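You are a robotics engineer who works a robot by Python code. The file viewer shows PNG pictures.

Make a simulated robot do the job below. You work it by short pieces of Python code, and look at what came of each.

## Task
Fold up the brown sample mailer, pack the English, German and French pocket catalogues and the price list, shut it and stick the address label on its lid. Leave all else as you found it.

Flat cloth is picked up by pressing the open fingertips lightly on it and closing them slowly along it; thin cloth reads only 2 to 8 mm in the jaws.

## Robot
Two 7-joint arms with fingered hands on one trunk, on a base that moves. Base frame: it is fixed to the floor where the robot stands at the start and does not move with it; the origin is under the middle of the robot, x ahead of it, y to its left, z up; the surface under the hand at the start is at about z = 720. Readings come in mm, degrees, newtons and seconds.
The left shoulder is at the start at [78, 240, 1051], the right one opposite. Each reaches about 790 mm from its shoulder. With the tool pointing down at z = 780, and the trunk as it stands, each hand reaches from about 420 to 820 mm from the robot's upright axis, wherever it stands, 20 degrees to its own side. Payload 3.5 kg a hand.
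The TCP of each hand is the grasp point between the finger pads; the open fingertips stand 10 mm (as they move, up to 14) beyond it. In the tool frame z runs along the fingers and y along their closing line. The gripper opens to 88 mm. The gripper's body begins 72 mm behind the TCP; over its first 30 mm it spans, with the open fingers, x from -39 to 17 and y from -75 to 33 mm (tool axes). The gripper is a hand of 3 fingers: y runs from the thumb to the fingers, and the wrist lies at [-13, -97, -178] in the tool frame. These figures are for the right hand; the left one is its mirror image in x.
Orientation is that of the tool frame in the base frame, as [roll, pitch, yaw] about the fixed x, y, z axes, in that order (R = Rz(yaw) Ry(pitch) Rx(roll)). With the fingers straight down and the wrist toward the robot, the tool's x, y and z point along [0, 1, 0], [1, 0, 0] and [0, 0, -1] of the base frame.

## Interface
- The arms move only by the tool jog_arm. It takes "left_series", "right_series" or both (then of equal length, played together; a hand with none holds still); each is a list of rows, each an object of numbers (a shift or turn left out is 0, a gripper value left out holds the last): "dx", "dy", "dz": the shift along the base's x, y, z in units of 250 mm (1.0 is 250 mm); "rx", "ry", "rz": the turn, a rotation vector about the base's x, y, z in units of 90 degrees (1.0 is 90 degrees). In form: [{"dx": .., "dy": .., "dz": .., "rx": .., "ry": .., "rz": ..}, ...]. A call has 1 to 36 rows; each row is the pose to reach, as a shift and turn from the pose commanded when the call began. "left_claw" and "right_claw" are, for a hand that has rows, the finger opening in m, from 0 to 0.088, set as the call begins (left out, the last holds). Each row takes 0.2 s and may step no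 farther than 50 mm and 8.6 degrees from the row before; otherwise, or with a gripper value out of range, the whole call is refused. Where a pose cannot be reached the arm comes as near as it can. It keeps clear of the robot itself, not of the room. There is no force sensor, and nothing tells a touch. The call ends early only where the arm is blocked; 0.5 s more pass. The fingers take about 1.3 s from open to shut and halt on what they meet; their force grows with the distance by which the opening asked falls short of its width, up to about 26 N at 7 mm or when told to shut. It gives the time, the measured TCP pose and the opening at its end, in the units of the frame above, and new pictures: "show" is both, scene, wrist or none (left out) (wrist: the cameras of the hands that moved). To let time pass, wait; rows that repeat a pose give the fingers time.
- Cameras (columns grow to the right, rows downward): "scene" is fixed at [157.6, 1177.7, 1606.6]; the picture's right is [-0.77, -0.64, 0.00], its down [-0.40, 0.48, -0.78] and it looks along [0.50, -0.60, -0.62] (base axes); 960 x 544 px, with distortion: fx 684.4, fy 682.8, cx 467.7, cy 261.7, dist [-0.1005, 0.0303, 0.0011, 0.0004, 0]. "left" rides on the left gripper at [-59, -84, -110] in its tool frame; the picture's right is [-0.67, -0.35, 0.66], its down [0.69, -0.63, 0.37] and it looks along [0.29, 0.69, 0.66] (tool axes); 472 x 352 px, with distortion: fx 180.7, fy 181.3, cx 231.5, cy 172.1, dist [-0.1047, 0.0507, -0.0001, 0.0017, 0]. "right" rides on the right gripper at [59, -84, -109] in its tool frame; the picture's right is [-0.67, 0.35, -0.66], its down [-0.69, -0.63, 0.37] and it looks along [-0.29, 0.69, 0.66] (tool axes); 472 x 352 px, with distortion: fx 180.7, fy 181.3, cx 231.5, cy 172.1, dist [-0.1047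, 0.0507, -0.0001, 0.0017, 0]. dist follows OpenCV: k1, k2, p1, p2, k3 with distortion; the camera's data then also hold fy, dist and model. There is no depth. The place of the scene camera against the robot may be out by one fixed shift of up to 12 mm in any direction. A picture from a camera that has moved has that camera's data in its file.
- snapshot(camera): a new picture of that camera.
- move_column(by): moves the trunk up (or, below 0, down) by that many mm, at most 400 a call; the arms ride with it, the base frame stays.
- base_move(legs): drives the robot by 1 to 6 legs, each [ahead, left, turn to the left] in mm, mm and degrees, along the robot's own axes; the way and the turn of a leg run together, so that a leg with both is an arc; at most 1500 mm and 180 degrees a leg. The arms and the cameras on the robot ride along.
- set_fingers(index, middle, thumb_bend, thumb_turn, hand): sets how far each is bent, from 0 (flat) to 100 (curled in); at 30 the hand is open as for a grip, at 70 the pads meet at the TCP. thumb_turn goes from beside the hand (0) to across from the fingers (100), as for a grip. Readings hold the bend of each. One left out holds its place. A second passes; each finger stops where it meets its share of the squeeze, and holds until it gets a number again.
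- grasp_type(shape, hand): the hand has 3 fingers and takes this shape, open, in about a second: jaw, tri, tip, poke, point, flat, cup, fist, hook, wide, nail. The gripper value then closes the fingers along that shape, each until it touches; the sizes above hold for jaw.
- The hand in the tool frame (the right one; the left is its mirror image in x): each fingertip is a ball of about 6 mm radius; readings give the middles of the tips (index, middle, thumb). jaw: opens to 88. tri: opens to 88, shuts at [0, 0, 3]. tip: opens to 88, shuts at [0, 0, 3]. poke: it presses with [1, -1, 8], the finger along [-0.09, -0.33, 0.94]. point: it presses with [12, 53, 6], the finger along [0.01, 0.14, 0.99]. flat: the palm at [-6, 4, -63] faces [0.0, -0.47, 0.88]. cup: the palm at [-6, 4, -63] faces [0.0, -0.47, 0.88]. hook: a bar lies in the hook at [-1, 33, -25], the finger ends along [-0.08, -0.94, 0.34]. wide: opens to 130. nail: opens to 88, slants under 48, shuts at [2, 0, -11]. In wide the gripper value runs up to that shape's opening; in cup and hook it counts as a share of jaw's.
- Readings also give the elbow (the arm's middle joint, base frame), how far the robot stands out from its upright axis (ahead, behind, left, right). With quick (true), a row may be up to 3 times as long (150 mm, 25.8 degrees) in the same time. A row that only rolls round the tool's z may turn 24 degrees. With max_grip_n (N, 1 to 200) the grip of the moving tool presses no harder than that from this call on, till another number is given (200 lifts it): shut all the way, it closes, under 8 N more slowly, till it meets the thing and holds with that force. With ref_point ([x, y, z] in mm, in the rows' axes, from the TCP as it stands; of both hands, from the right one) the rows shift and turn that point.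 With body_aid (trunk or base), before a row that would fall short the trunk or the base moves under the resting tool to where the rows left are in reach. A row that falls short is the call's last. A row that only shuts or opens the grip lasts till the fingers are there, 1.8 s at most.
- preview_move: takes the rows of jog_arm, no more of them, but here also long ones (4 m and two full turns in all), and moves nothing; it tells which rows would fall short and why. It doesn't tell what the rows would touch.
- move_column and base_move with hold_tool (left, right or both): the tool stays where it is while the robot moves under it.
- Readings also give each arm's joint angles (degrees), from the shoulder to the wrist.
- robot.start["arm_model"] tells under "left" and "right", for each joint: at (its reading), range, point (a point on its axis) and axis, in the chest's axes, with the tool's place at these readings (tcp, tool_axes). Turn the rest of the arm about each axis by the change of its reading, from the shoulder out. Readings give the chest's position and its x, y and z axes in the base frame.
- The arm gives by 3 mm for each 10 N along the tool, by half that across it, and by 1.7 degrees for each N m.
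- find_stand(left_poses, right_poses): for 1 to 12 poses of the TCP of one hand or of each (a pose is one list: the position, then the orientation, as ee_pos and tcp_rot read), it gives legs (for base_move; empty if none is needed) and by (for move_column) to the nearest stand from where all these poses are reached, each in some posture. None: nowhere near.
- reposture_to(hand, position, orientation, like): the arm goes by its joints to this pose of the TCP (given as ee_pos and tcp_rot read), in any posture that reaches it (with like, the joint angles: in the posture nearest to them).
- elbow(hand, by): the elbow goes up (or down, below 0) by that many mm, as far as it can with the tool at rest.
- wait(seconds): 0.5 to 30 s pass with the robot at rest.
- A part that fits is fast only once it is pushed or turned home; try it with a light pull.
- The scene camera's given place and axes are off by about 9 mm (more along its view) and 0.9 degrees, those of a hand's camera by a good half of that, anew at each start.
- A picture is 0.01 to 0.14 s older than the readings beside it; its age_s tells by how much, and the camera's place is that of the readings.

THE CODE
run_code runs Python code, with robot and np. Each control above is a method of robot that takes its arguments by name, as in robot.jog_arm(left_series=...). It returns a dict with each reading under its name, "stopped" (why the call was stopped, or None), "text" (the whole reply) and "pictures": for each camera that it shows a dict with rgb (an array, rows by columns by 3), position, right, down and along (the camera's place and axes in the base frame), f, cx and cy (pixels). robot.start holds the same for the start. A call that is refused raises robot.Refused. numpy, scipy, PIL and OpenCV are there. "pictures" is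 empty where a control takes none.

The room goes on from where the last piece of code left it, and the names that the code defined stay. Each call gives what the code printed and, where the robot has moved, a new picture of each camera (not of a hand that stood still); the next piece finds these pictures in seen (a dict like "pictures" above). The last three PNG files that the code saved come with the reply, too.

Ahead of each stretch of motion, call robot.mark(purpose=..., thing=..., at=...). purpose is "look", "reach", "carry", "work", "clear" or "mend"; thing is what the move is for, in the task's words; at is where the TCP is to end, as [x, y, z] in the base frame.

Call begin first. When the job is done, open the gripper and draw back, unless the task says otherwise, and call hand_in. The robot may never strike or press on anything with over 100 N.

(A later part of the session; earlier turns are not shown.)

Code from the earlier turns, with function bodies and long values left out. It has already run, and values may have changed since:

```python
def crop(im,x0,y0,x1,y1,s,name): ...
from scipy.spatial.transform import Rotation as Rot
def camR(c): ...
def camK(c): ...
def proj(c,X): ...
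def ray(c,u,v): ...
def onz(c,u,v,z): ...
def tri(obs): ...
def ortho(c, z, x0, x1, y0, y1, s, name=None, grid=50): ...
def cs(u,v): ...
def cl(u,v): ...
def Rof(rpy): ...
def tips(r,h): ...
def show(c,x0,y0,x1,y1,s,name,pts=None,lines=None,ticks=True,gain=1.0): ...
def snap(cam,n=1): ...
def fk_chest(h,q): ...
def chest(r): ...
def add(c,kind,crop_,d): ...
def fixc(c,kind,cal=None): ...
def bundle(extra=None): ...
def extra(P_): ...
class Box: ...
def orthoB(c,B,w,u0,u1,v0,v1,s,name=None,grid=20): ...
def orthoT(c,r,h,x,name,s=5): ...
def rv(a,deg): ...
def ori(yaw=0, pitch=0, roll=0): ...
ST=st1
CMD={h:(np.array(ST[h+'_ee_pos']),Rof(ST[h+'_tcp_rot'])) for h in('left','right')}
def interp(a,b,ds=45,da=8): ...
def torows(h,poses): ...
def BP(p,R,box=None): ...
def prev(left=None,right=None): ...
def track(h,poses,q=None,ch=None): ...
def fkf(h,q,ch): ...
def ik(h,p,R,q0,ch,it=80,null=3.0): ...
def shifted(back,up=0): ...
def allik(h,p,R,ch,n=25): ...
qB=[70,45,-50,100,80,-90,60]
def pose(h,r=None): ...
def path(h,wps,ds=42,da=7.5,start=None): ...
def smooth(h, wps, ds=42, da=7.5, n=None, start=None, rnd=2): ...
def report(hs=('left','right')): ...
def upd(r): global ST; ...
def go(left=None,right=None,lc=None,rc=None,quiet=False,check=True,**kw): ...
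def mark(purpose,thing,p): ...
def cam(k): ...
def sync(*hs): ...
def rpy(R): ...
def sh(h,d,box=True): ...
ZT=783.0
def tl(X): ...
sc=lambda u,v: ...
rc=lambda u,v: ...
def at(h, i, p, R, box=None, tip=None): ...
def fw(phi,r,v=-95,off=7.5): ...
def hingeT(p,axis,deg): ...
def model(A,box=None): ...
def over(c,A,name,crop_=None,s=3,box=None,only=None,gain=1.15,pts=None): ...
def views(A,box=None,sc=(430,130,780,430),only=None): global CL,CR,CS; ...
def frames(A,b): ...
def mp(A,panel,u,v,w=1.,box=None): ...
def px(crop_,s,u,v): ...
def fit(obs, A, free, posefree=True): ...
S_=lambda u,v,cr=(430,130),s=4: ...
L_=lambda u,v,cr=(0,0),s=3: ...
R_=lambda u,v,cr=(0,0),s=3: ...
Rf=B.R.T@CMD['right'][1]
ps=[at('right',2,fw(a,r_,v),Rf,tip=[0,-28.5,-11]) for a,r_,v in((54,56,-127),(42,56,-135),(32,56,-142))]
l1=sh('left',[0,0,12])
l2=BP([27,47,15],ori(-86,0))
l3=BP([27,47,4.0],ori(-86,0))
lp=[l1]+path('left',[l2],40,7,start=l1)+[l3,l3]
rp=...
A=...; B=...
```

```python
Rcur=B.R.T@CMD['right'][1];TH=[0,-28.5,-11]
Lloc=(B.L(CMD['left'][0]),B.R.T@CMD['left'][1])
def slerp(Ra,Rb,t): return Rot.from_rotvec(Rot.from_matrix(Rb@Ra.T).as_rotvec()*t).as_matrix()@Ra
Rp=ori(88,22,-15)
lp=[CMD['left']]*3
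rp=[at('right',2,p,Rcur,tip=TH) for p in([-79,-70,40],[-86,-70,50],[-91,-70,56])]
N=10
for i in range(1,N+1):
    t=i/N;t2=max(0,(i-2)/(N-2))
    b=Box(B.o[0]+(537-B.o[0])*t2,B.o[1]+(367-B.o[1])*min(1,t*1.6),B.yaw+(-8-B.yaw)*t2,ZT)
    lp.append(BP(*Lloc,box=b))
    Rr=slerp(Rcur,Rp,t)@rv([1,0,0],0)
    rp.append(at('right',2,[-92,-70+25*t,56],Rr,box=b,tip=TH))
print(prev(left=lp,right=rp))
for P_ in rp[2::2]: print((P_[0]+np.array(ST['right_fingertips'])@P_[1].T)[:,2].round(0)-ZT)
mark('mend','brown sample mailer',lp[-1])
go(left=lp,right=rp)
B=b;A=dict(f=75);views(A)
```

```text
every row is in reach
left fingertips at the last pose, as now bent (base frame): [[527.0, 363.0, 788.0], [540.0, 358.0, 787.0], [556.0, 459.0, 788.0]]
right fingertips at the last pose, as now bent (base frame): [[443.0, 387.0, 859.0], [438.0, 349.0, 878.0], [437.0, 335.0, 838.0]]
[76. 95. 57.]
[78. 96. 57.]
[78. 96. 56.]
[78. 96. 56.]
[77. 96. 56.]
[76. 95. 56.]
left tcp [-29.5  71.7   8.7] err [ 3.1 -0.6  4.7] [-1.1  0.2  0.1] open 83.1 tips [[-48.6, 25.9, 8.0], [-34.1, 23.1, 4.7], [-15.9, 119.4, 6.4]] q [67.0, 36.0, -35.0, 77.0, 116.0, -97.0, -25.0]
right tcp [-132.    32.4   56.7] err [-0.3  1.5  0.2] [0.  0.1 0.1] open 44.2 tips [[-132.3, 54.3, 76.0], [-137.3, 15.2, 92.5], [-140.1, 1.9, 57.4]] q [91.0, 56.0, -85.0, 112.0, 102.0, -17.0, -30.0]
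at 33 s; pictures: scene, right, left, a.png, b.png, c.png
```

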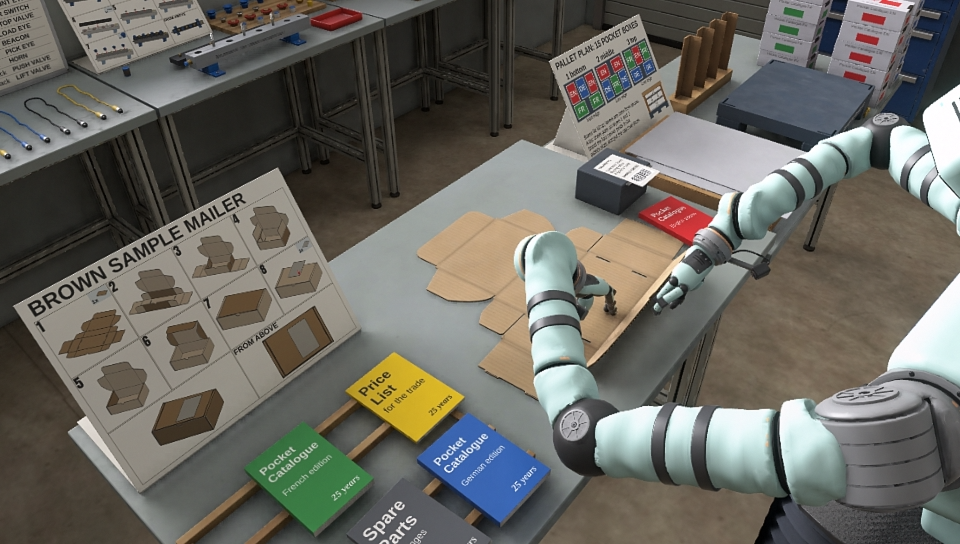

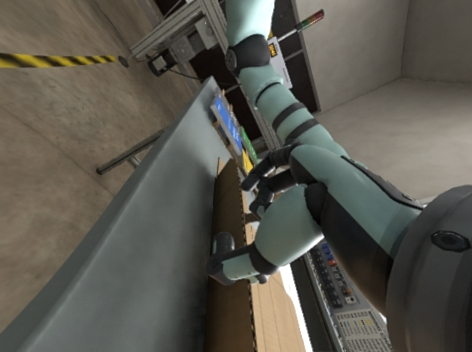

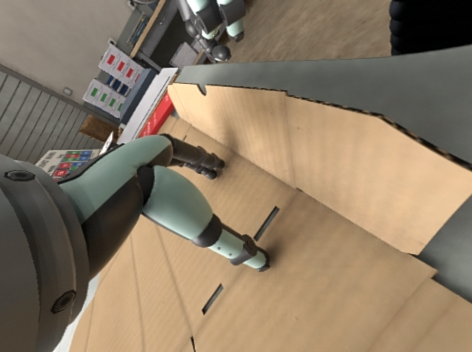

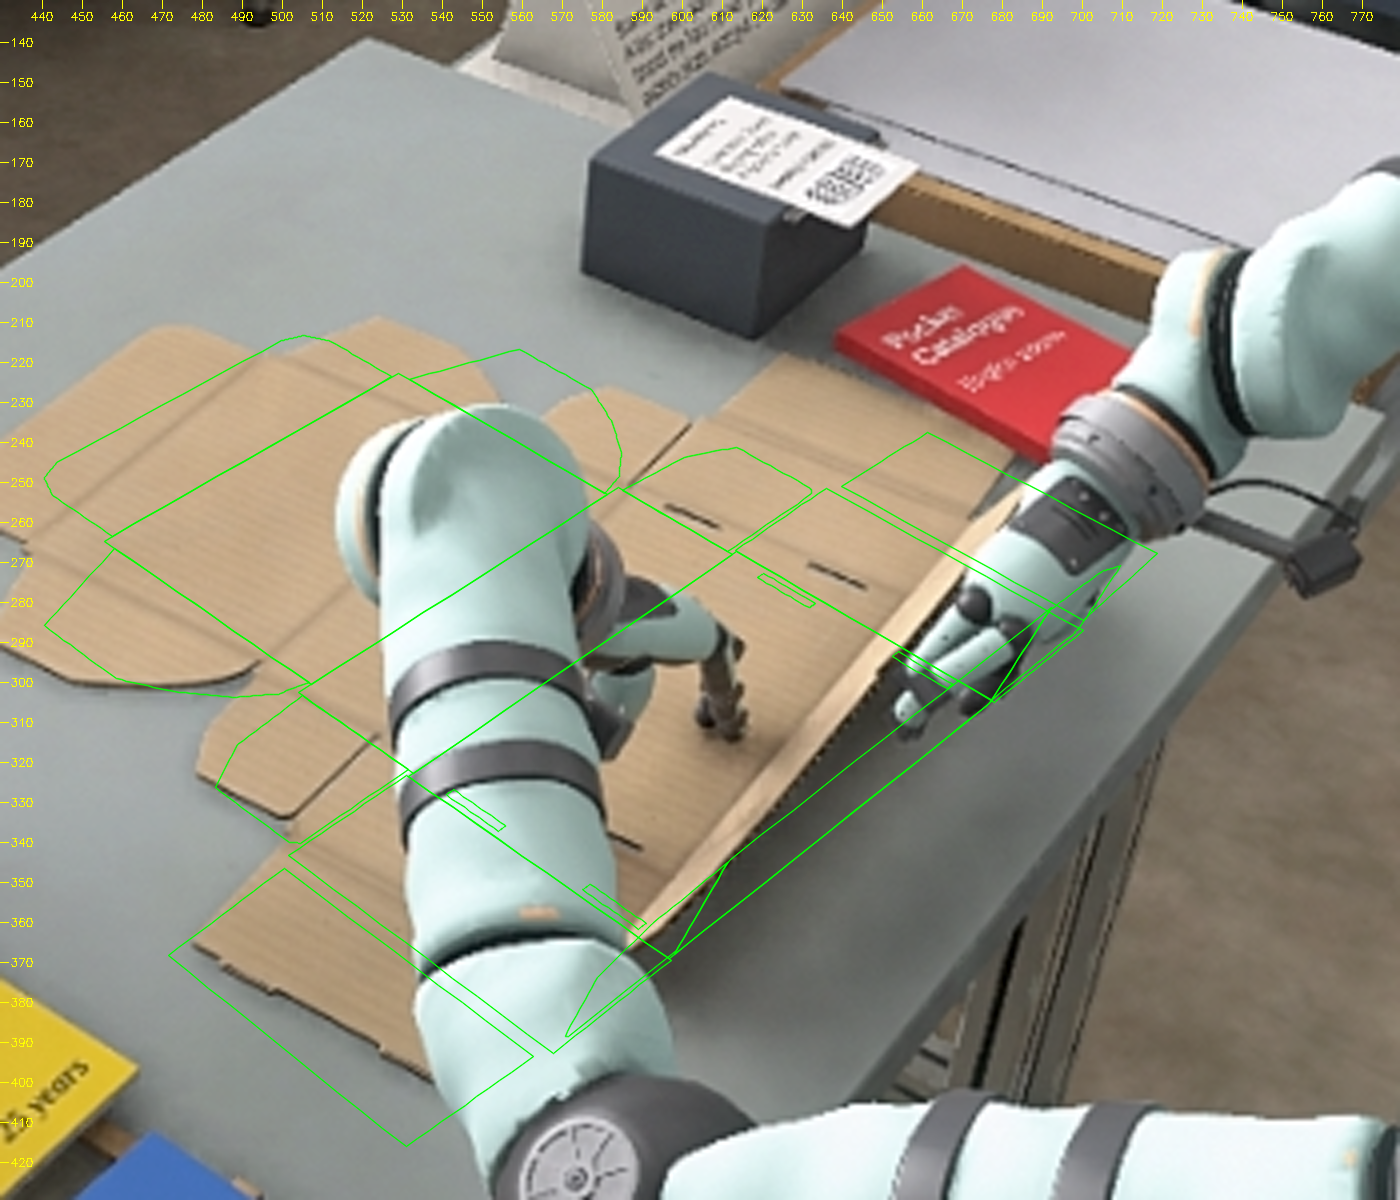

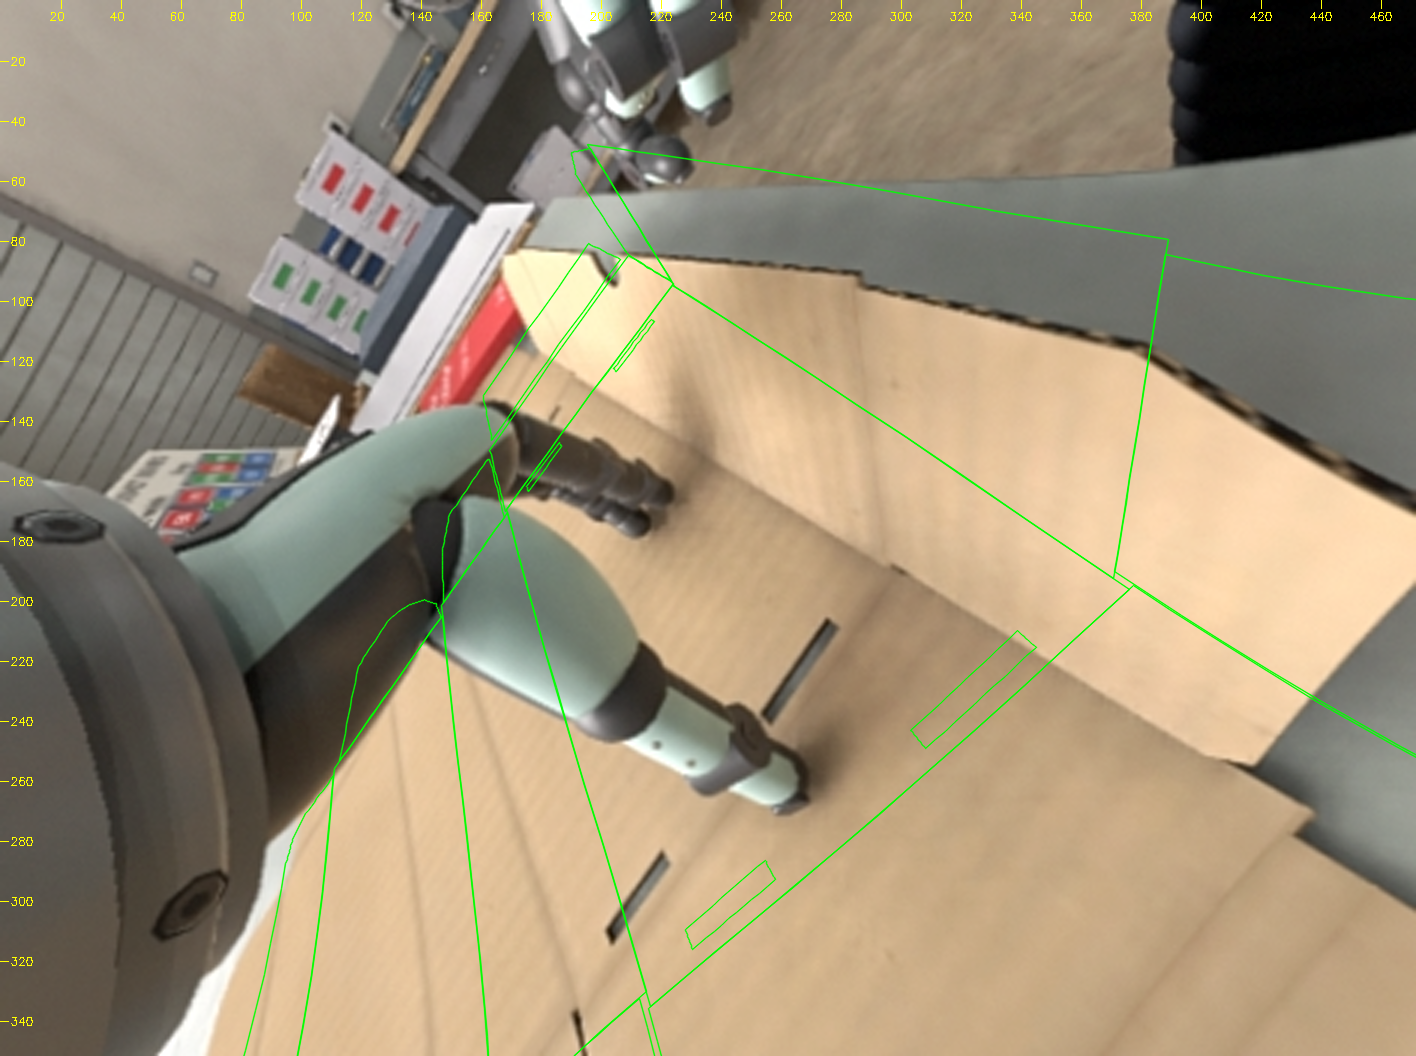

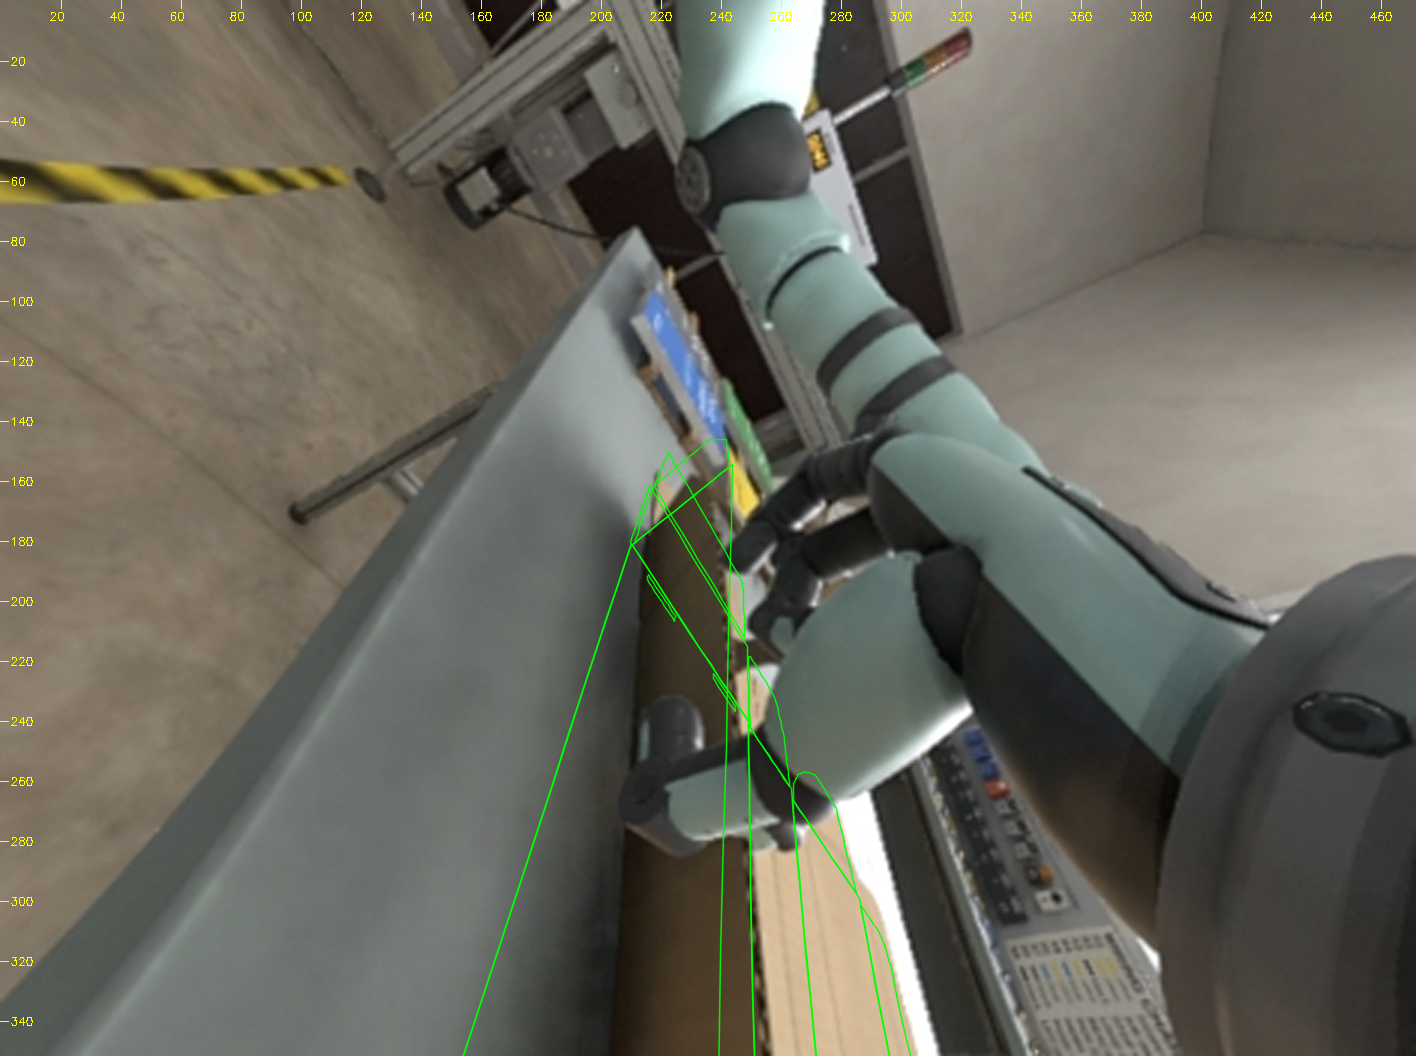

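```python
B=Box(577.8,340.1,2.5,ZT)
A,B=fit([(*S_(196,772),'base',(122,174)),(*S_(193,945),'base',(65,252.5)),(*S_(629,487),'base',(74,-107)),(*S_(692,516),'base',(37.7,-104.2)),(*S_(837,576),'base',(-37.7,-104.2)),(*S_(785,354),'base',(65,-252.5)),
 (*L_(799,671),'base',(-37.7,104.2)),(*L_(637,898),'base',(37.7,104.2)),(*L_(1313,812),'base',(-72,179.5)),(*L_(862,275),'f',(-139.5,107)),(*L_(1143,346),'f',(-134.5,149))],dict(f=56),['f'])
report()
def stand(u,v,dyaw=0,box=None):
    b=box or B;p=b.W([u,v,0]);hd=b.yaw+dyaw;x,y,h0=ST['robot x, y, heading'];C,Rc=chest(ST);Rz=rv([0,0,1],hd-h0) if hd!=h0 else np.eye(3)
    return Rz@(C-[x,y,0])+[p[0],p[1],0],Rz@Rc
def iktab(tests,chs):
    for h,p,R in tests:
        s=''
        for ch in chs:
            q,e,pts=ik(h,*BP(p,R),qB,ch);s+='  | %s e%.0f el%.0f'%(q.round(0).astype(int),e,pts[3][2])
        print(h,p,s)
T=[('left',[45,42,5],ori(-90)),('right',[-110,-5,45],Rp),('right',[-15,-5,20],Rp),('left',[183,132,5],ori(-35,10)),('right',[0,-90,40],ori(90)),('right',[0,-230,10],ori(90,10)),('left',[0,230,10],ori(-90,10)),('right',[100,-90,70],ori(90)),('right',[-110,0,60],ori(0))]
iktab(T,[chest(ST),stand(-560,0)])
```

```text
shift [1.1 1.1 0.1] pose [578.9 341.2 783. ] 2.6 {'f': np.float64(58.4)} res [0.7 1.3 0.8 0.3 0.2 1.2 1.1 1.  0.4 0.3 0.7]
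left tcp [-30.5  70.8   8.7] err [ 3.1 -0.6  4.7] [-1.1  0.2  0.1] open 83.1 tips [[-49.7, 25.1, 8.0], [-35.2, 22.2, 4.7], [-16.7, 118.4, 6.4]] q [67.0, 36.0, -35.0, 77.0, 116.0, -97.0, -25.0]
right tcp [-133.1   31.8   56.7] err [-0.2  1.5  0.2] [0.  0.1 0.1] open 44.2 tips [[-133.4, 53.7, 76.0], [-138.4, 14.5, 92.5], [-141.3, 1.3, 57.4]] q [91.0, 56.0, -85.0, 112.0, 102.0, -17.0, -30.0]
left [45, 42, 5]   | [ 74  24 -26  54 100 -93 -24] e0 el930  | [ 72  28 -36  66 110 -94 -24] e0 el926
right [-110, -5, 45]   | [ 56  35 -31  97 115 -77 -41] e0 el873  | [ 57  51 -47 121  89 -48 -16] e0 el913
right [-15, -5, 20]   | [ 65  18 -19  63 112 -90 -54] e0 el882  | [ 55  34 -34  96 101 -64 -36] e0 el866
left [183, 132, 5]   | [ 73  29 -23  47  66 -59   5] e0 el933  | [ 70  29 -26  55  73 -63   1] e0 el921
right [0, -90, 40]   | [  83   19  -20   40  112 -116  -39] e0 el968  | [ 71  44 -42  86 119 -90 -17] e0 el949
right [0, -230, 10]   | [  84   23   32   19   78 -129  -61] e22 el1016  | [  53   50  -21   78  132 -101  -37] e0 el910
left [0, 230, 10]   | [ 49  51 -16  81 124 -94 -31] e0 el901  | [  52   51  -21   78  132 -101  -37] e0 el911
right [100, -90, 70]   | [ 101   14  -11    8   94 -104  -59] e62 el1028  | [  83   24  -21   45  110 -111  -29] e0 el975
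right [-110, 0, 60]   | [  90   40  -71  113   78 -101  112] e0 el1021  | [ 107   38  -88  123   88 -107  147] e0 el1095
at 33 s; pictures: none, as the robot has not moved
```

```python
mark('reach','brown sample mailer',BP([45,42,5],ori(-90)))
r=upd(robot.base_move(legs=[[64,-95,12]],hold_tool='both'));report();print(r['robot x, y, heading'])
sync('right')
l1=sh('left',[0,0,14]);l2=BP([45,42,17],ori(-90,0.8));l3=BP([45,42,8],ori(-90,0.8));l4=BP([45,42,1.5],ori(-90,0.8))
lp=[l1]+path('left',[l2],35,7,start=l1)+[l3,l4,l4]
rp=smooth('right',[at('right',2,[-128,-20,44],Rp,tip=TH),at('right',2,fw(50,57,-25),Rp,tip=TH)],n=len(lp))
go(left=lp,right=rp)
views(A)
```

```text
left tcp [-32.8  66.8   8.5] err [ 0.9 -4.6  4.5] [-1.2  0.1 -0.2] open 88.2 tips [[-52.1, 21.1, 7.9], [-37.8, 16.5, 7.4], [-18.3, 116.1, 6.3]] q [66.0, 36.0, -38.0, 85.0, 121.0, -101.0, -26.0]
right tcp [-135.4   29.    57.9] err [-2.6 -1.3  1.4] [0.  0.2 0.1] open 44.2 tips [[-135.7, 50.8, 77.2], [-140.7, 11.7, 93.7], [-143.7, -1.5, 58.6]] q [73.0, 55.0, -68.0, 131.0, 50.0, -42.0, 32.0]
[14.4, 318.8, 2.2]
left tcp [45.8 37.7  8.1] err [ 0.8 -4.3  6.6] [-1.  -0.4 -0. ] open 82.7 tips [[40.4, -11.7, 8.0], [55.5, -12.0, 7.5], [45.4, 89.0, 5.4]] q [73.0, 28.0, -37.0, 66.0, 110.0, -91.0, -25.0]
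right tcp [-112.3    5.6   38.8] err [ 0.2  0.1 -1.5] [ 0.2  0.1 -0.2] open 44.2 tips [[-116.5, 27.0, 58.2], [-114.4, -12.5, 74.6], [-114.9, -25.9, 39.4]] q [88.0, 61.0, -88.0, 122.0, 71.0, -13.0, -3.0]
at 38 s; pictures: scene, right, left, a.png, b.png, c.png
```

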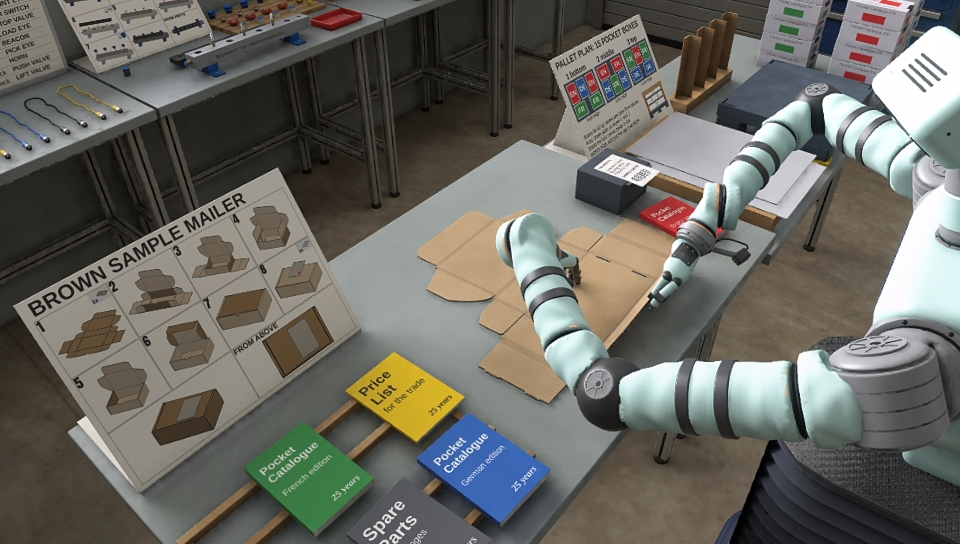

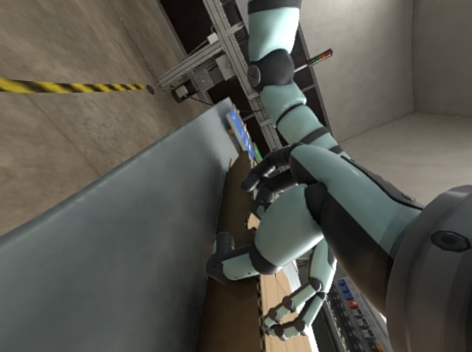

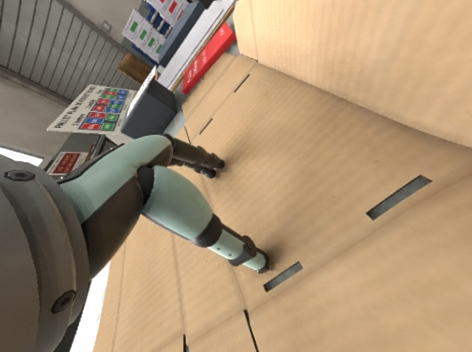

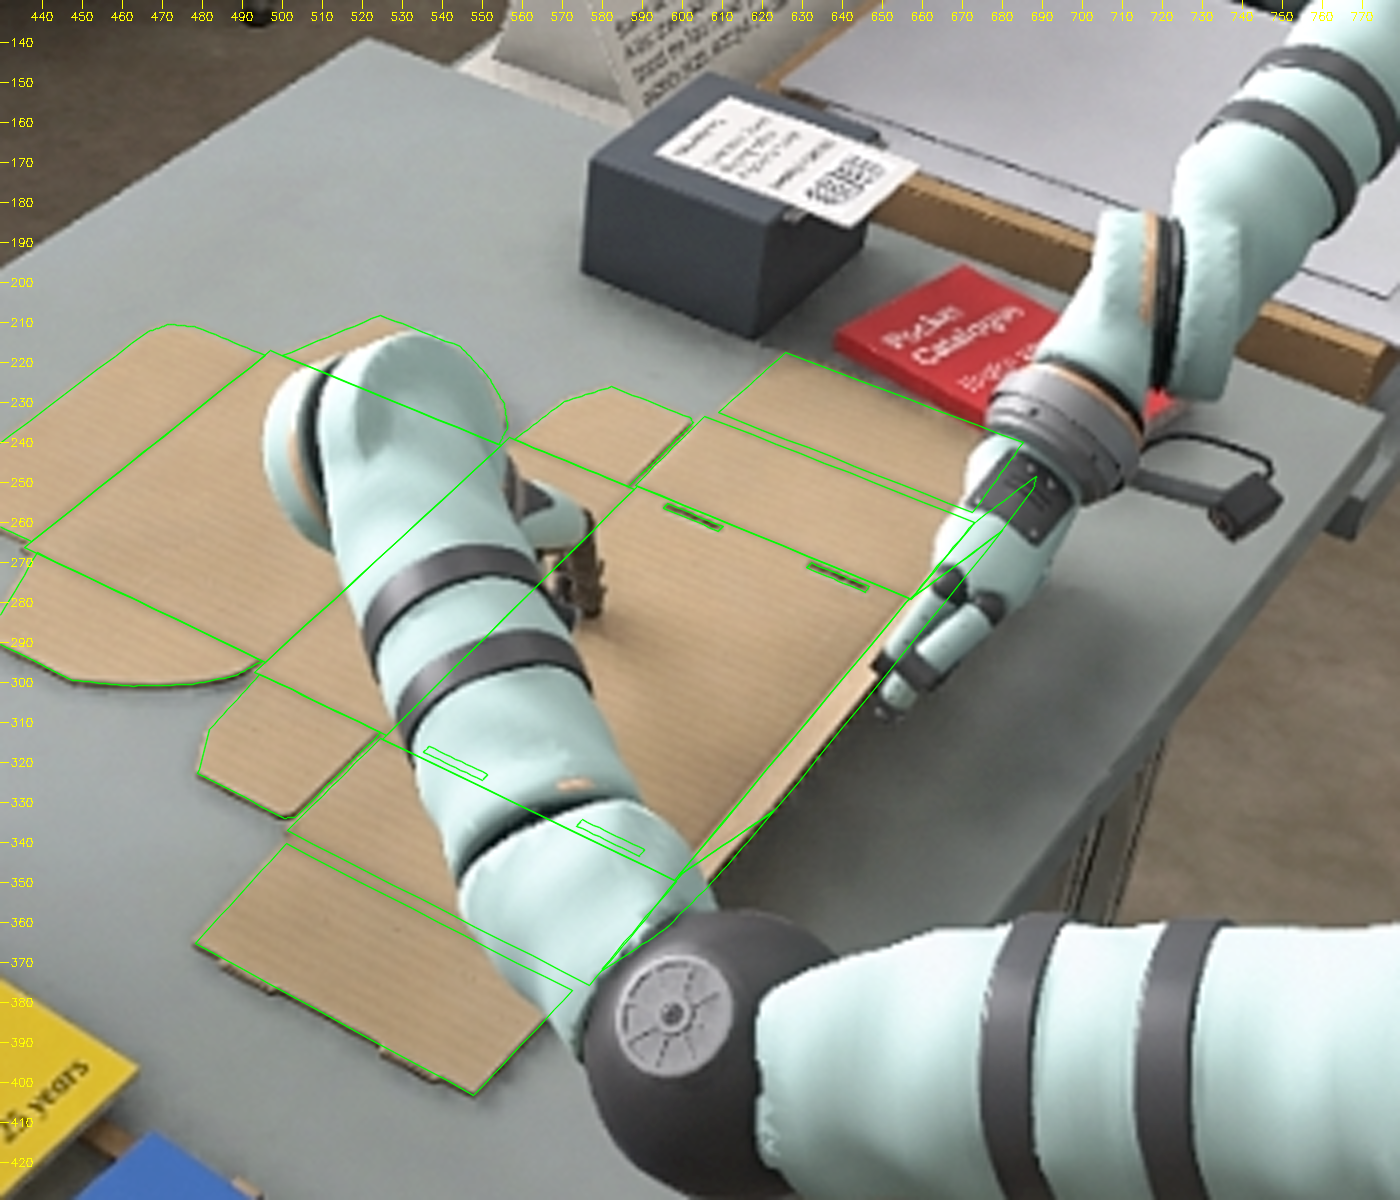

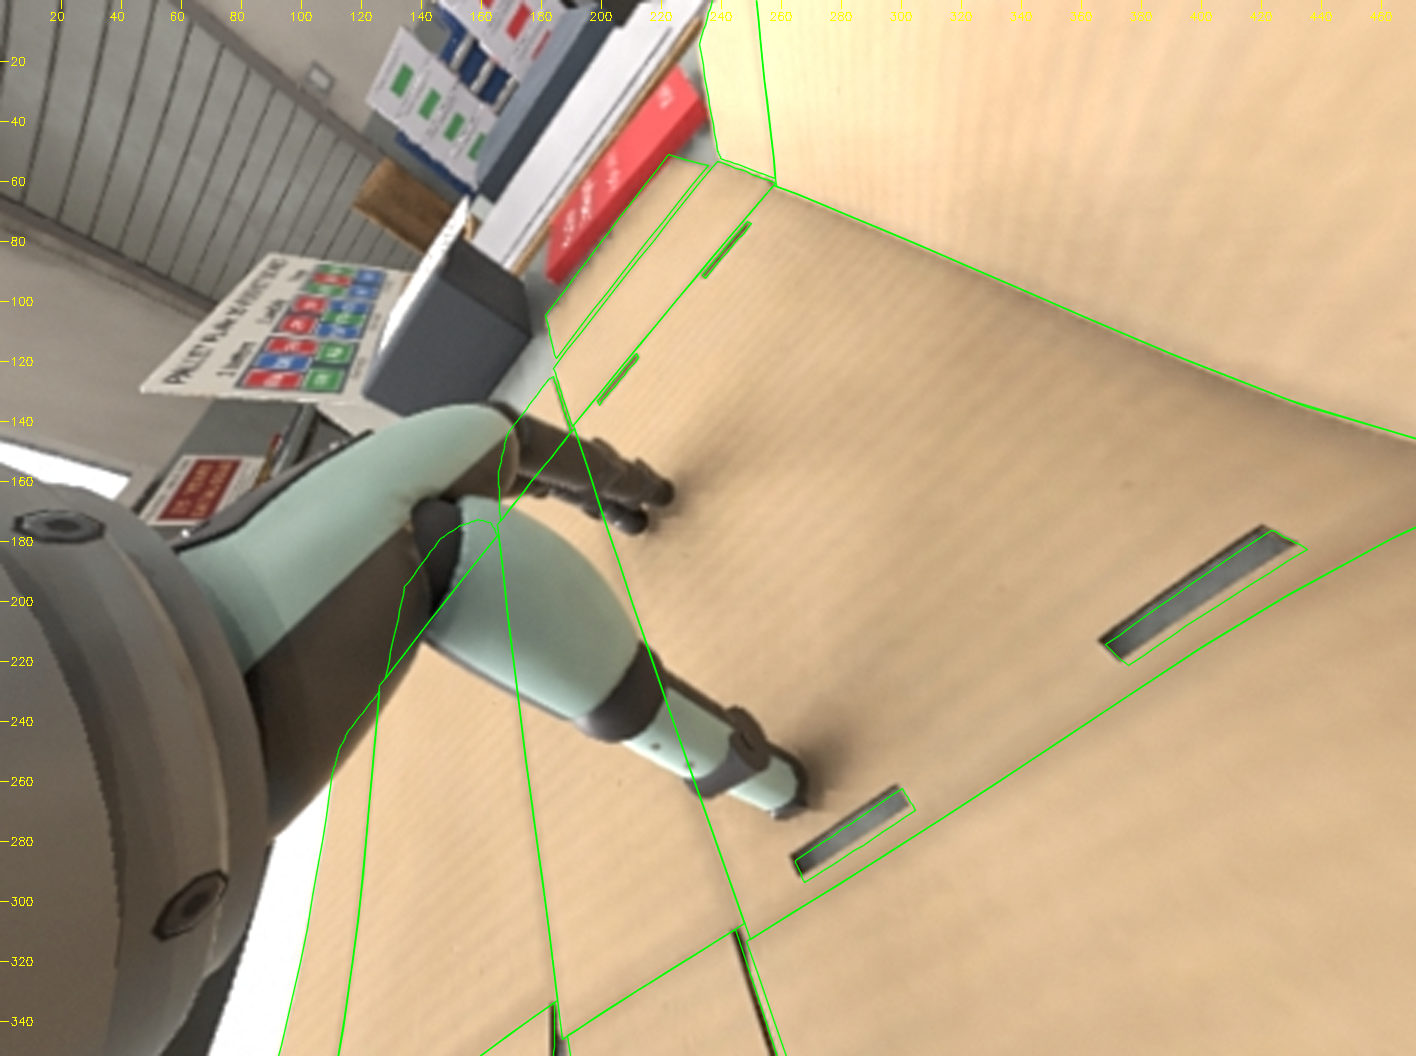

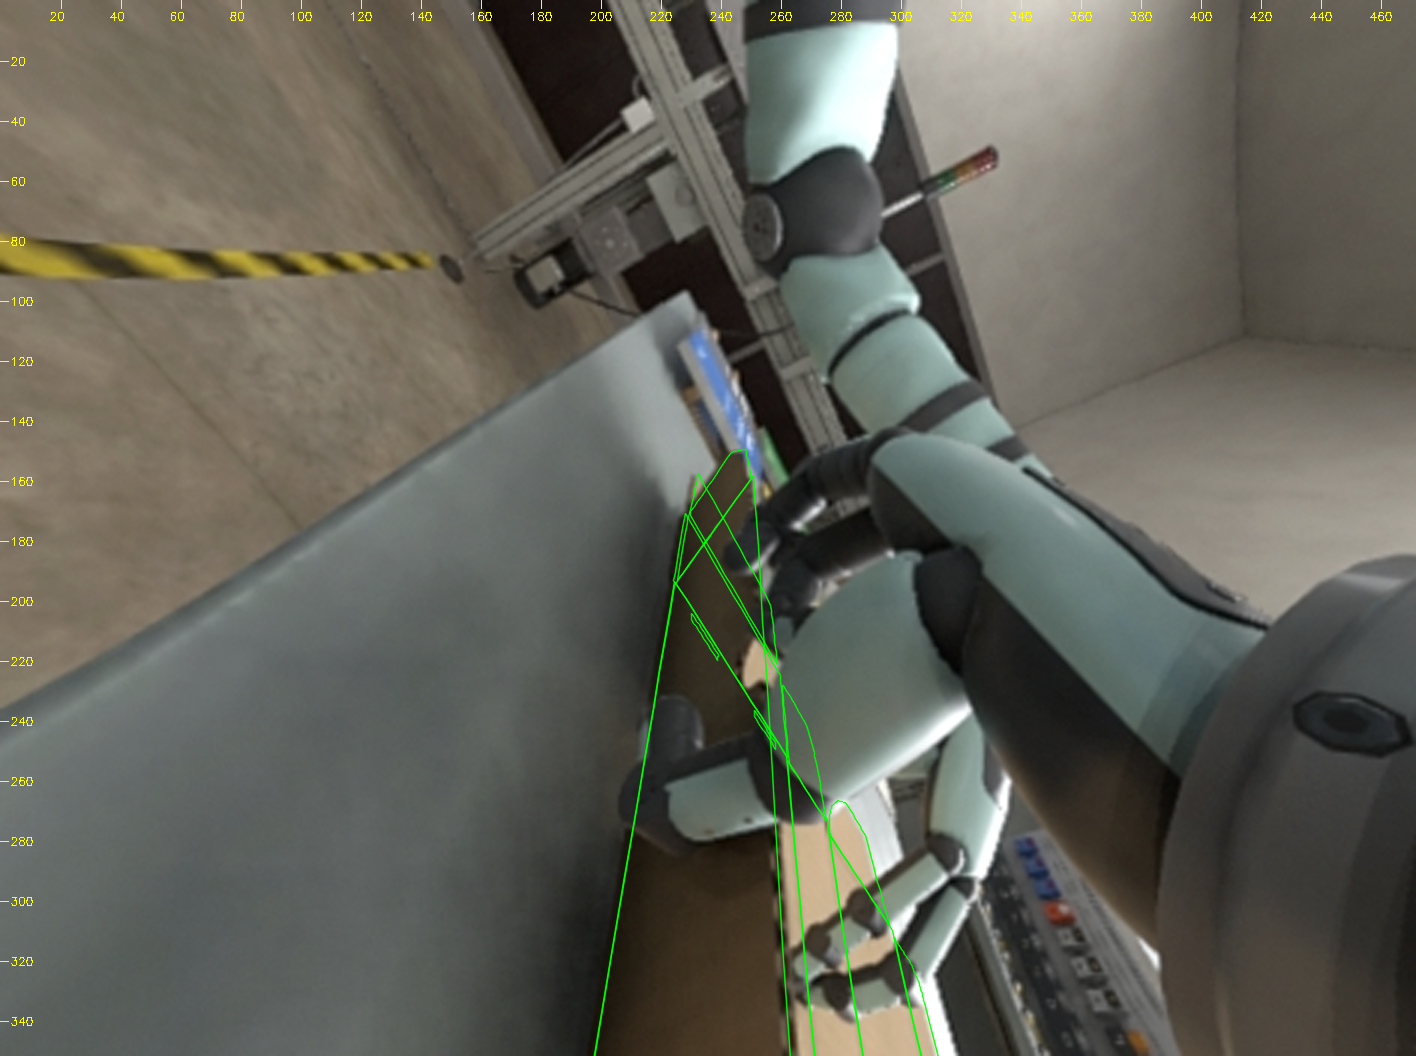

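```python
print(ST['t'])
rp=[at('right',2,fw(a,r_,-25),Rp,tip=TH) for a,r_ in((60,58),(72,59),(85,59),(98,59),(110,59),(122,58),(132,58),(136,58))]
mark('work','overfold the front wall of the brown sample mailer',rp[-1])
go(right=rp);report(['left'])
A['f']=136;views(A)
```

```text
38.4
right tcp [-34.2   6.   45.3] err [-0.6  0.5 -1.8] [ 0.1  0.1 -0.3] open 44.4 tips [[-38.3, 27.4, 64.6], [-36.3, -12.0, 81.1], [-35.5, -24.3, 44.6]] q [84.0, 56.0, -76.0, 104.0, 117.0, -25.0, -46.0]
left tcp [45.5 37.7  9.3] err [ 0.5 -4.3  7.8] [-0.7 -0.3 -0. ] open 77.8 tips [[40.1, -11.6, 9.0], [54.4, -10.8, 7.2], [45.7, 85.1, 6.8]] q [73.0, 28.0, -37.0, 67.0, 111.0, -91.0, -25.0]
at 41 s; pictures: scene, right, left, a.png, b.png, c.png
```

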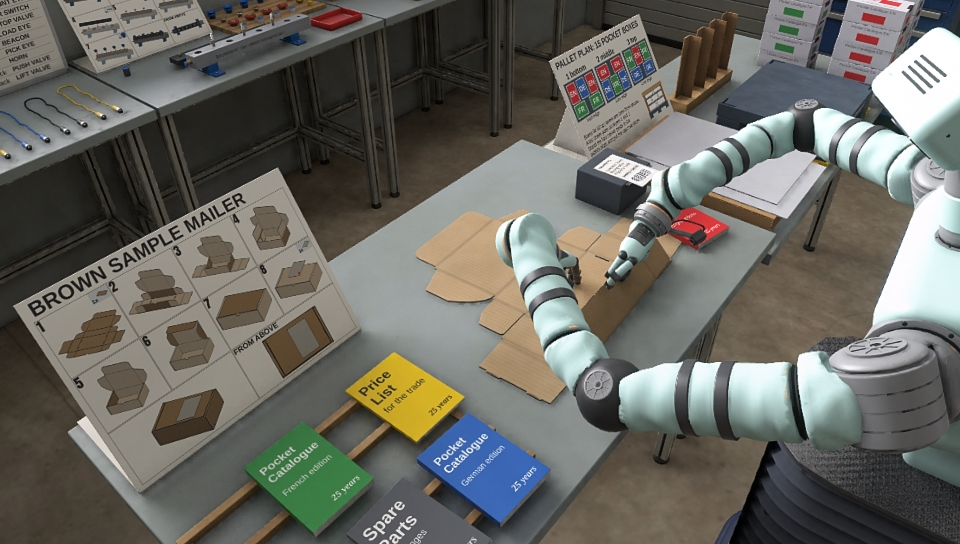

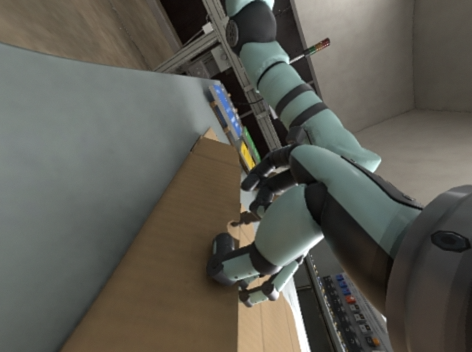

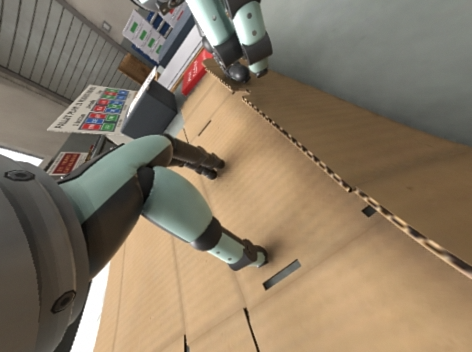

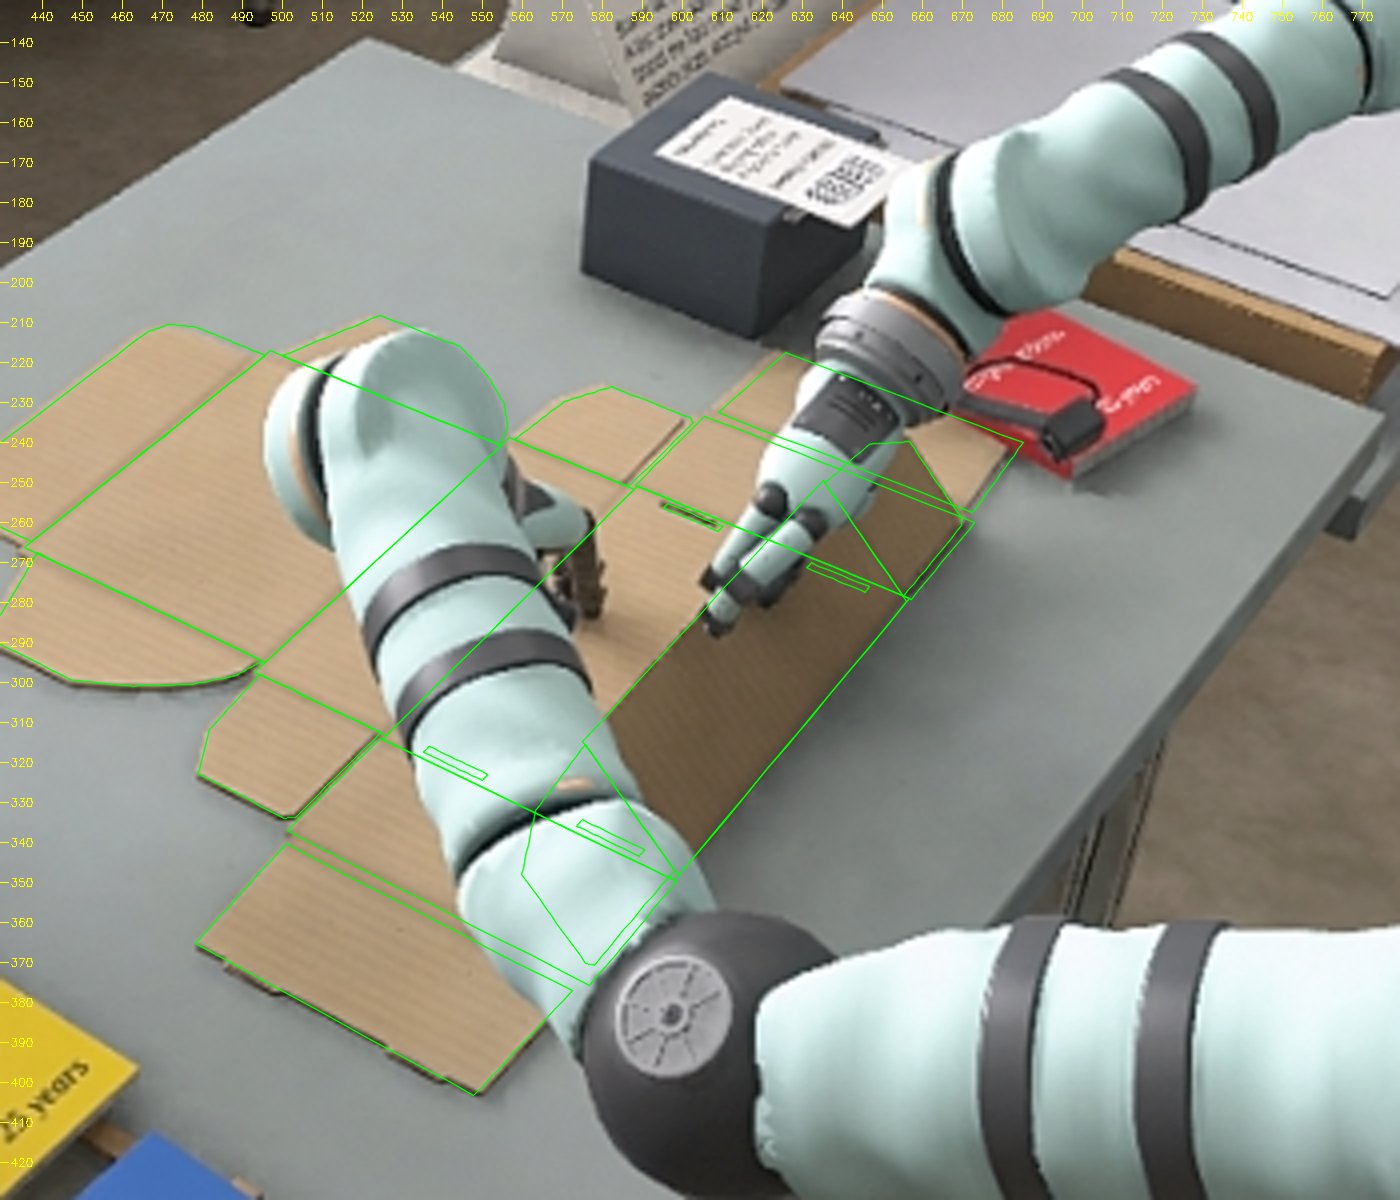

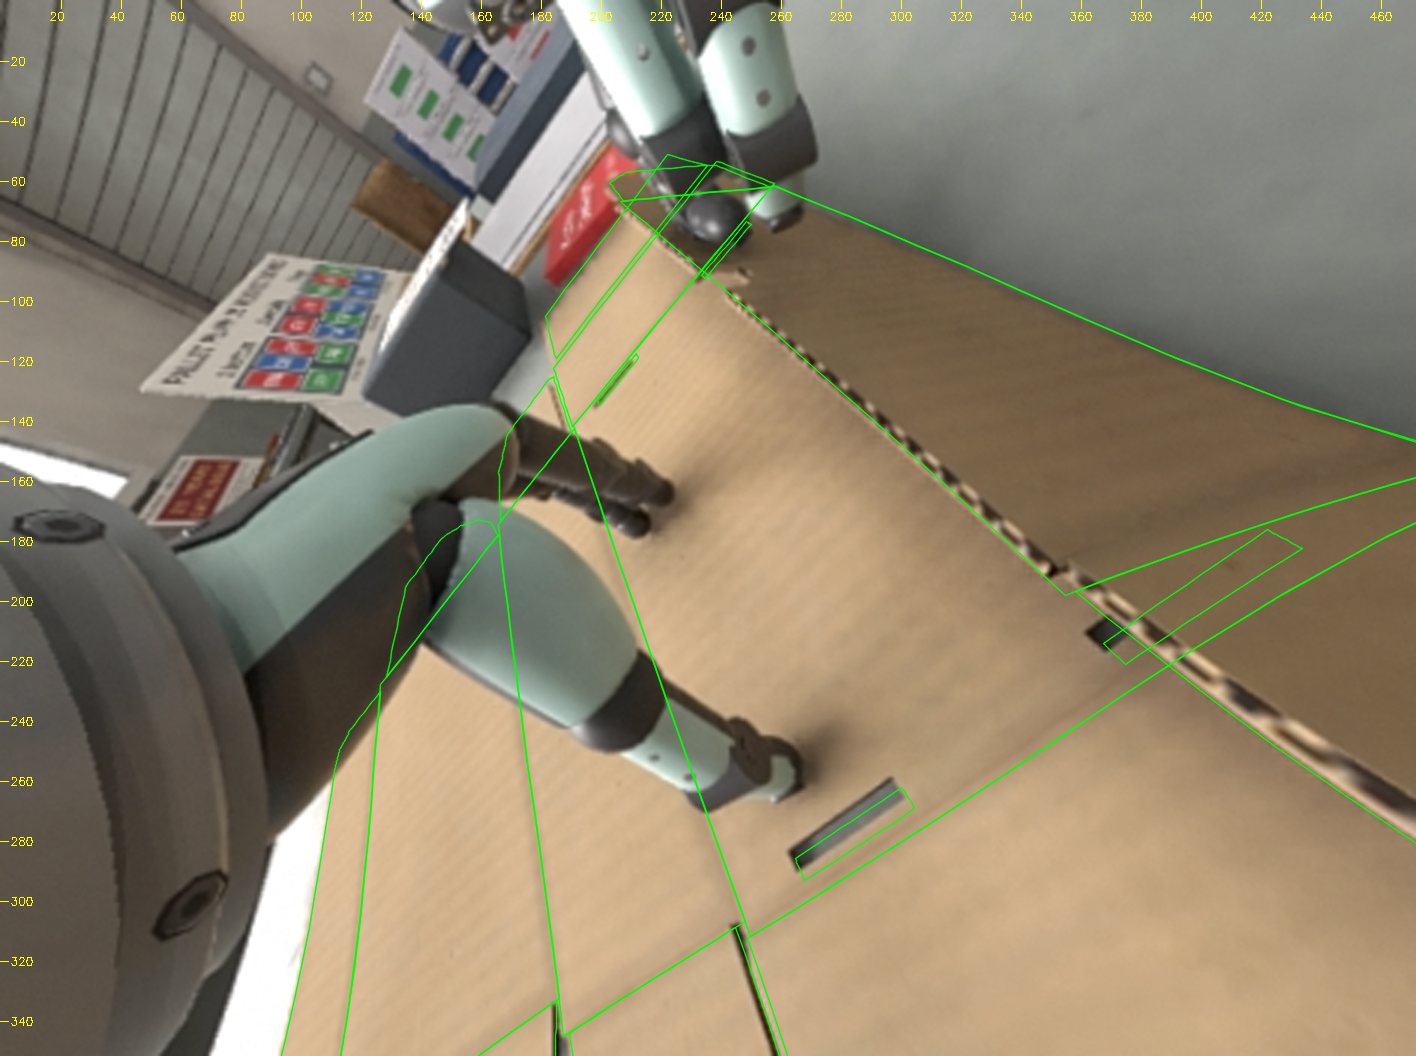

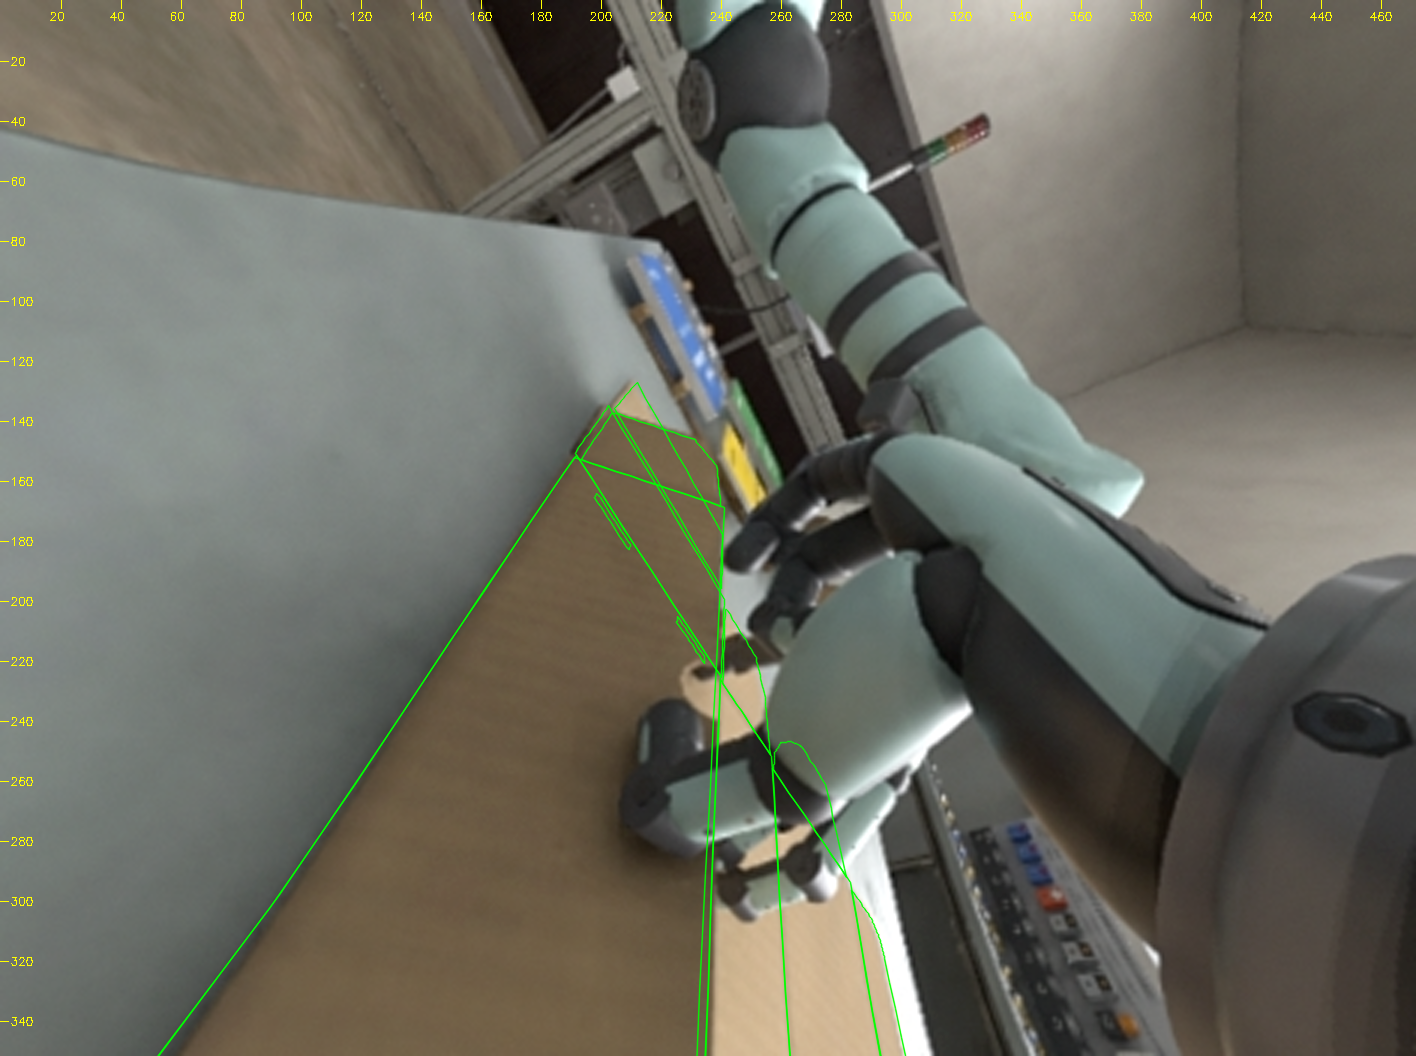

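```python
rp=[at('right',2,fw(a,58,-25),Rp,tip=TH) for a in(145,154,161,165,165)]
mark('work','overfold the front wall of the brown sample mailer',rp[-1])
go(right=rp);report(['left'])
A['f']=165;CL=cam('left');over(CL,A,'b.png');
```

```text
right tcp [-19.3   3.3  31.2] err [-3.3 -2.2  7.5] [-0.6 -0.5 -0.8] open 44.1 tips [[-23.4, 25.0, 50.2], [-22.0, -14.2, 67.2], [-20.6, -25.4, 32.5]] q [81.0, 53.0, -74.0, 98.0, 120.0, -28.0, -49.0]
left tcp [44.3 36.7  8.2] err [-0.7 -5.3  6.7] [-0.8 -0.5 -0.1] open 79.2 tips [[38.8, -12.6, 7.9], [53.3, -13.6, 7.4], [44.7, 84.2, 5.6]] q [73.0, 28.0, -37.0, 66.0, 111.0, -91.0, -26.0]
at 43 s; pictures: scene, right, b.png
```

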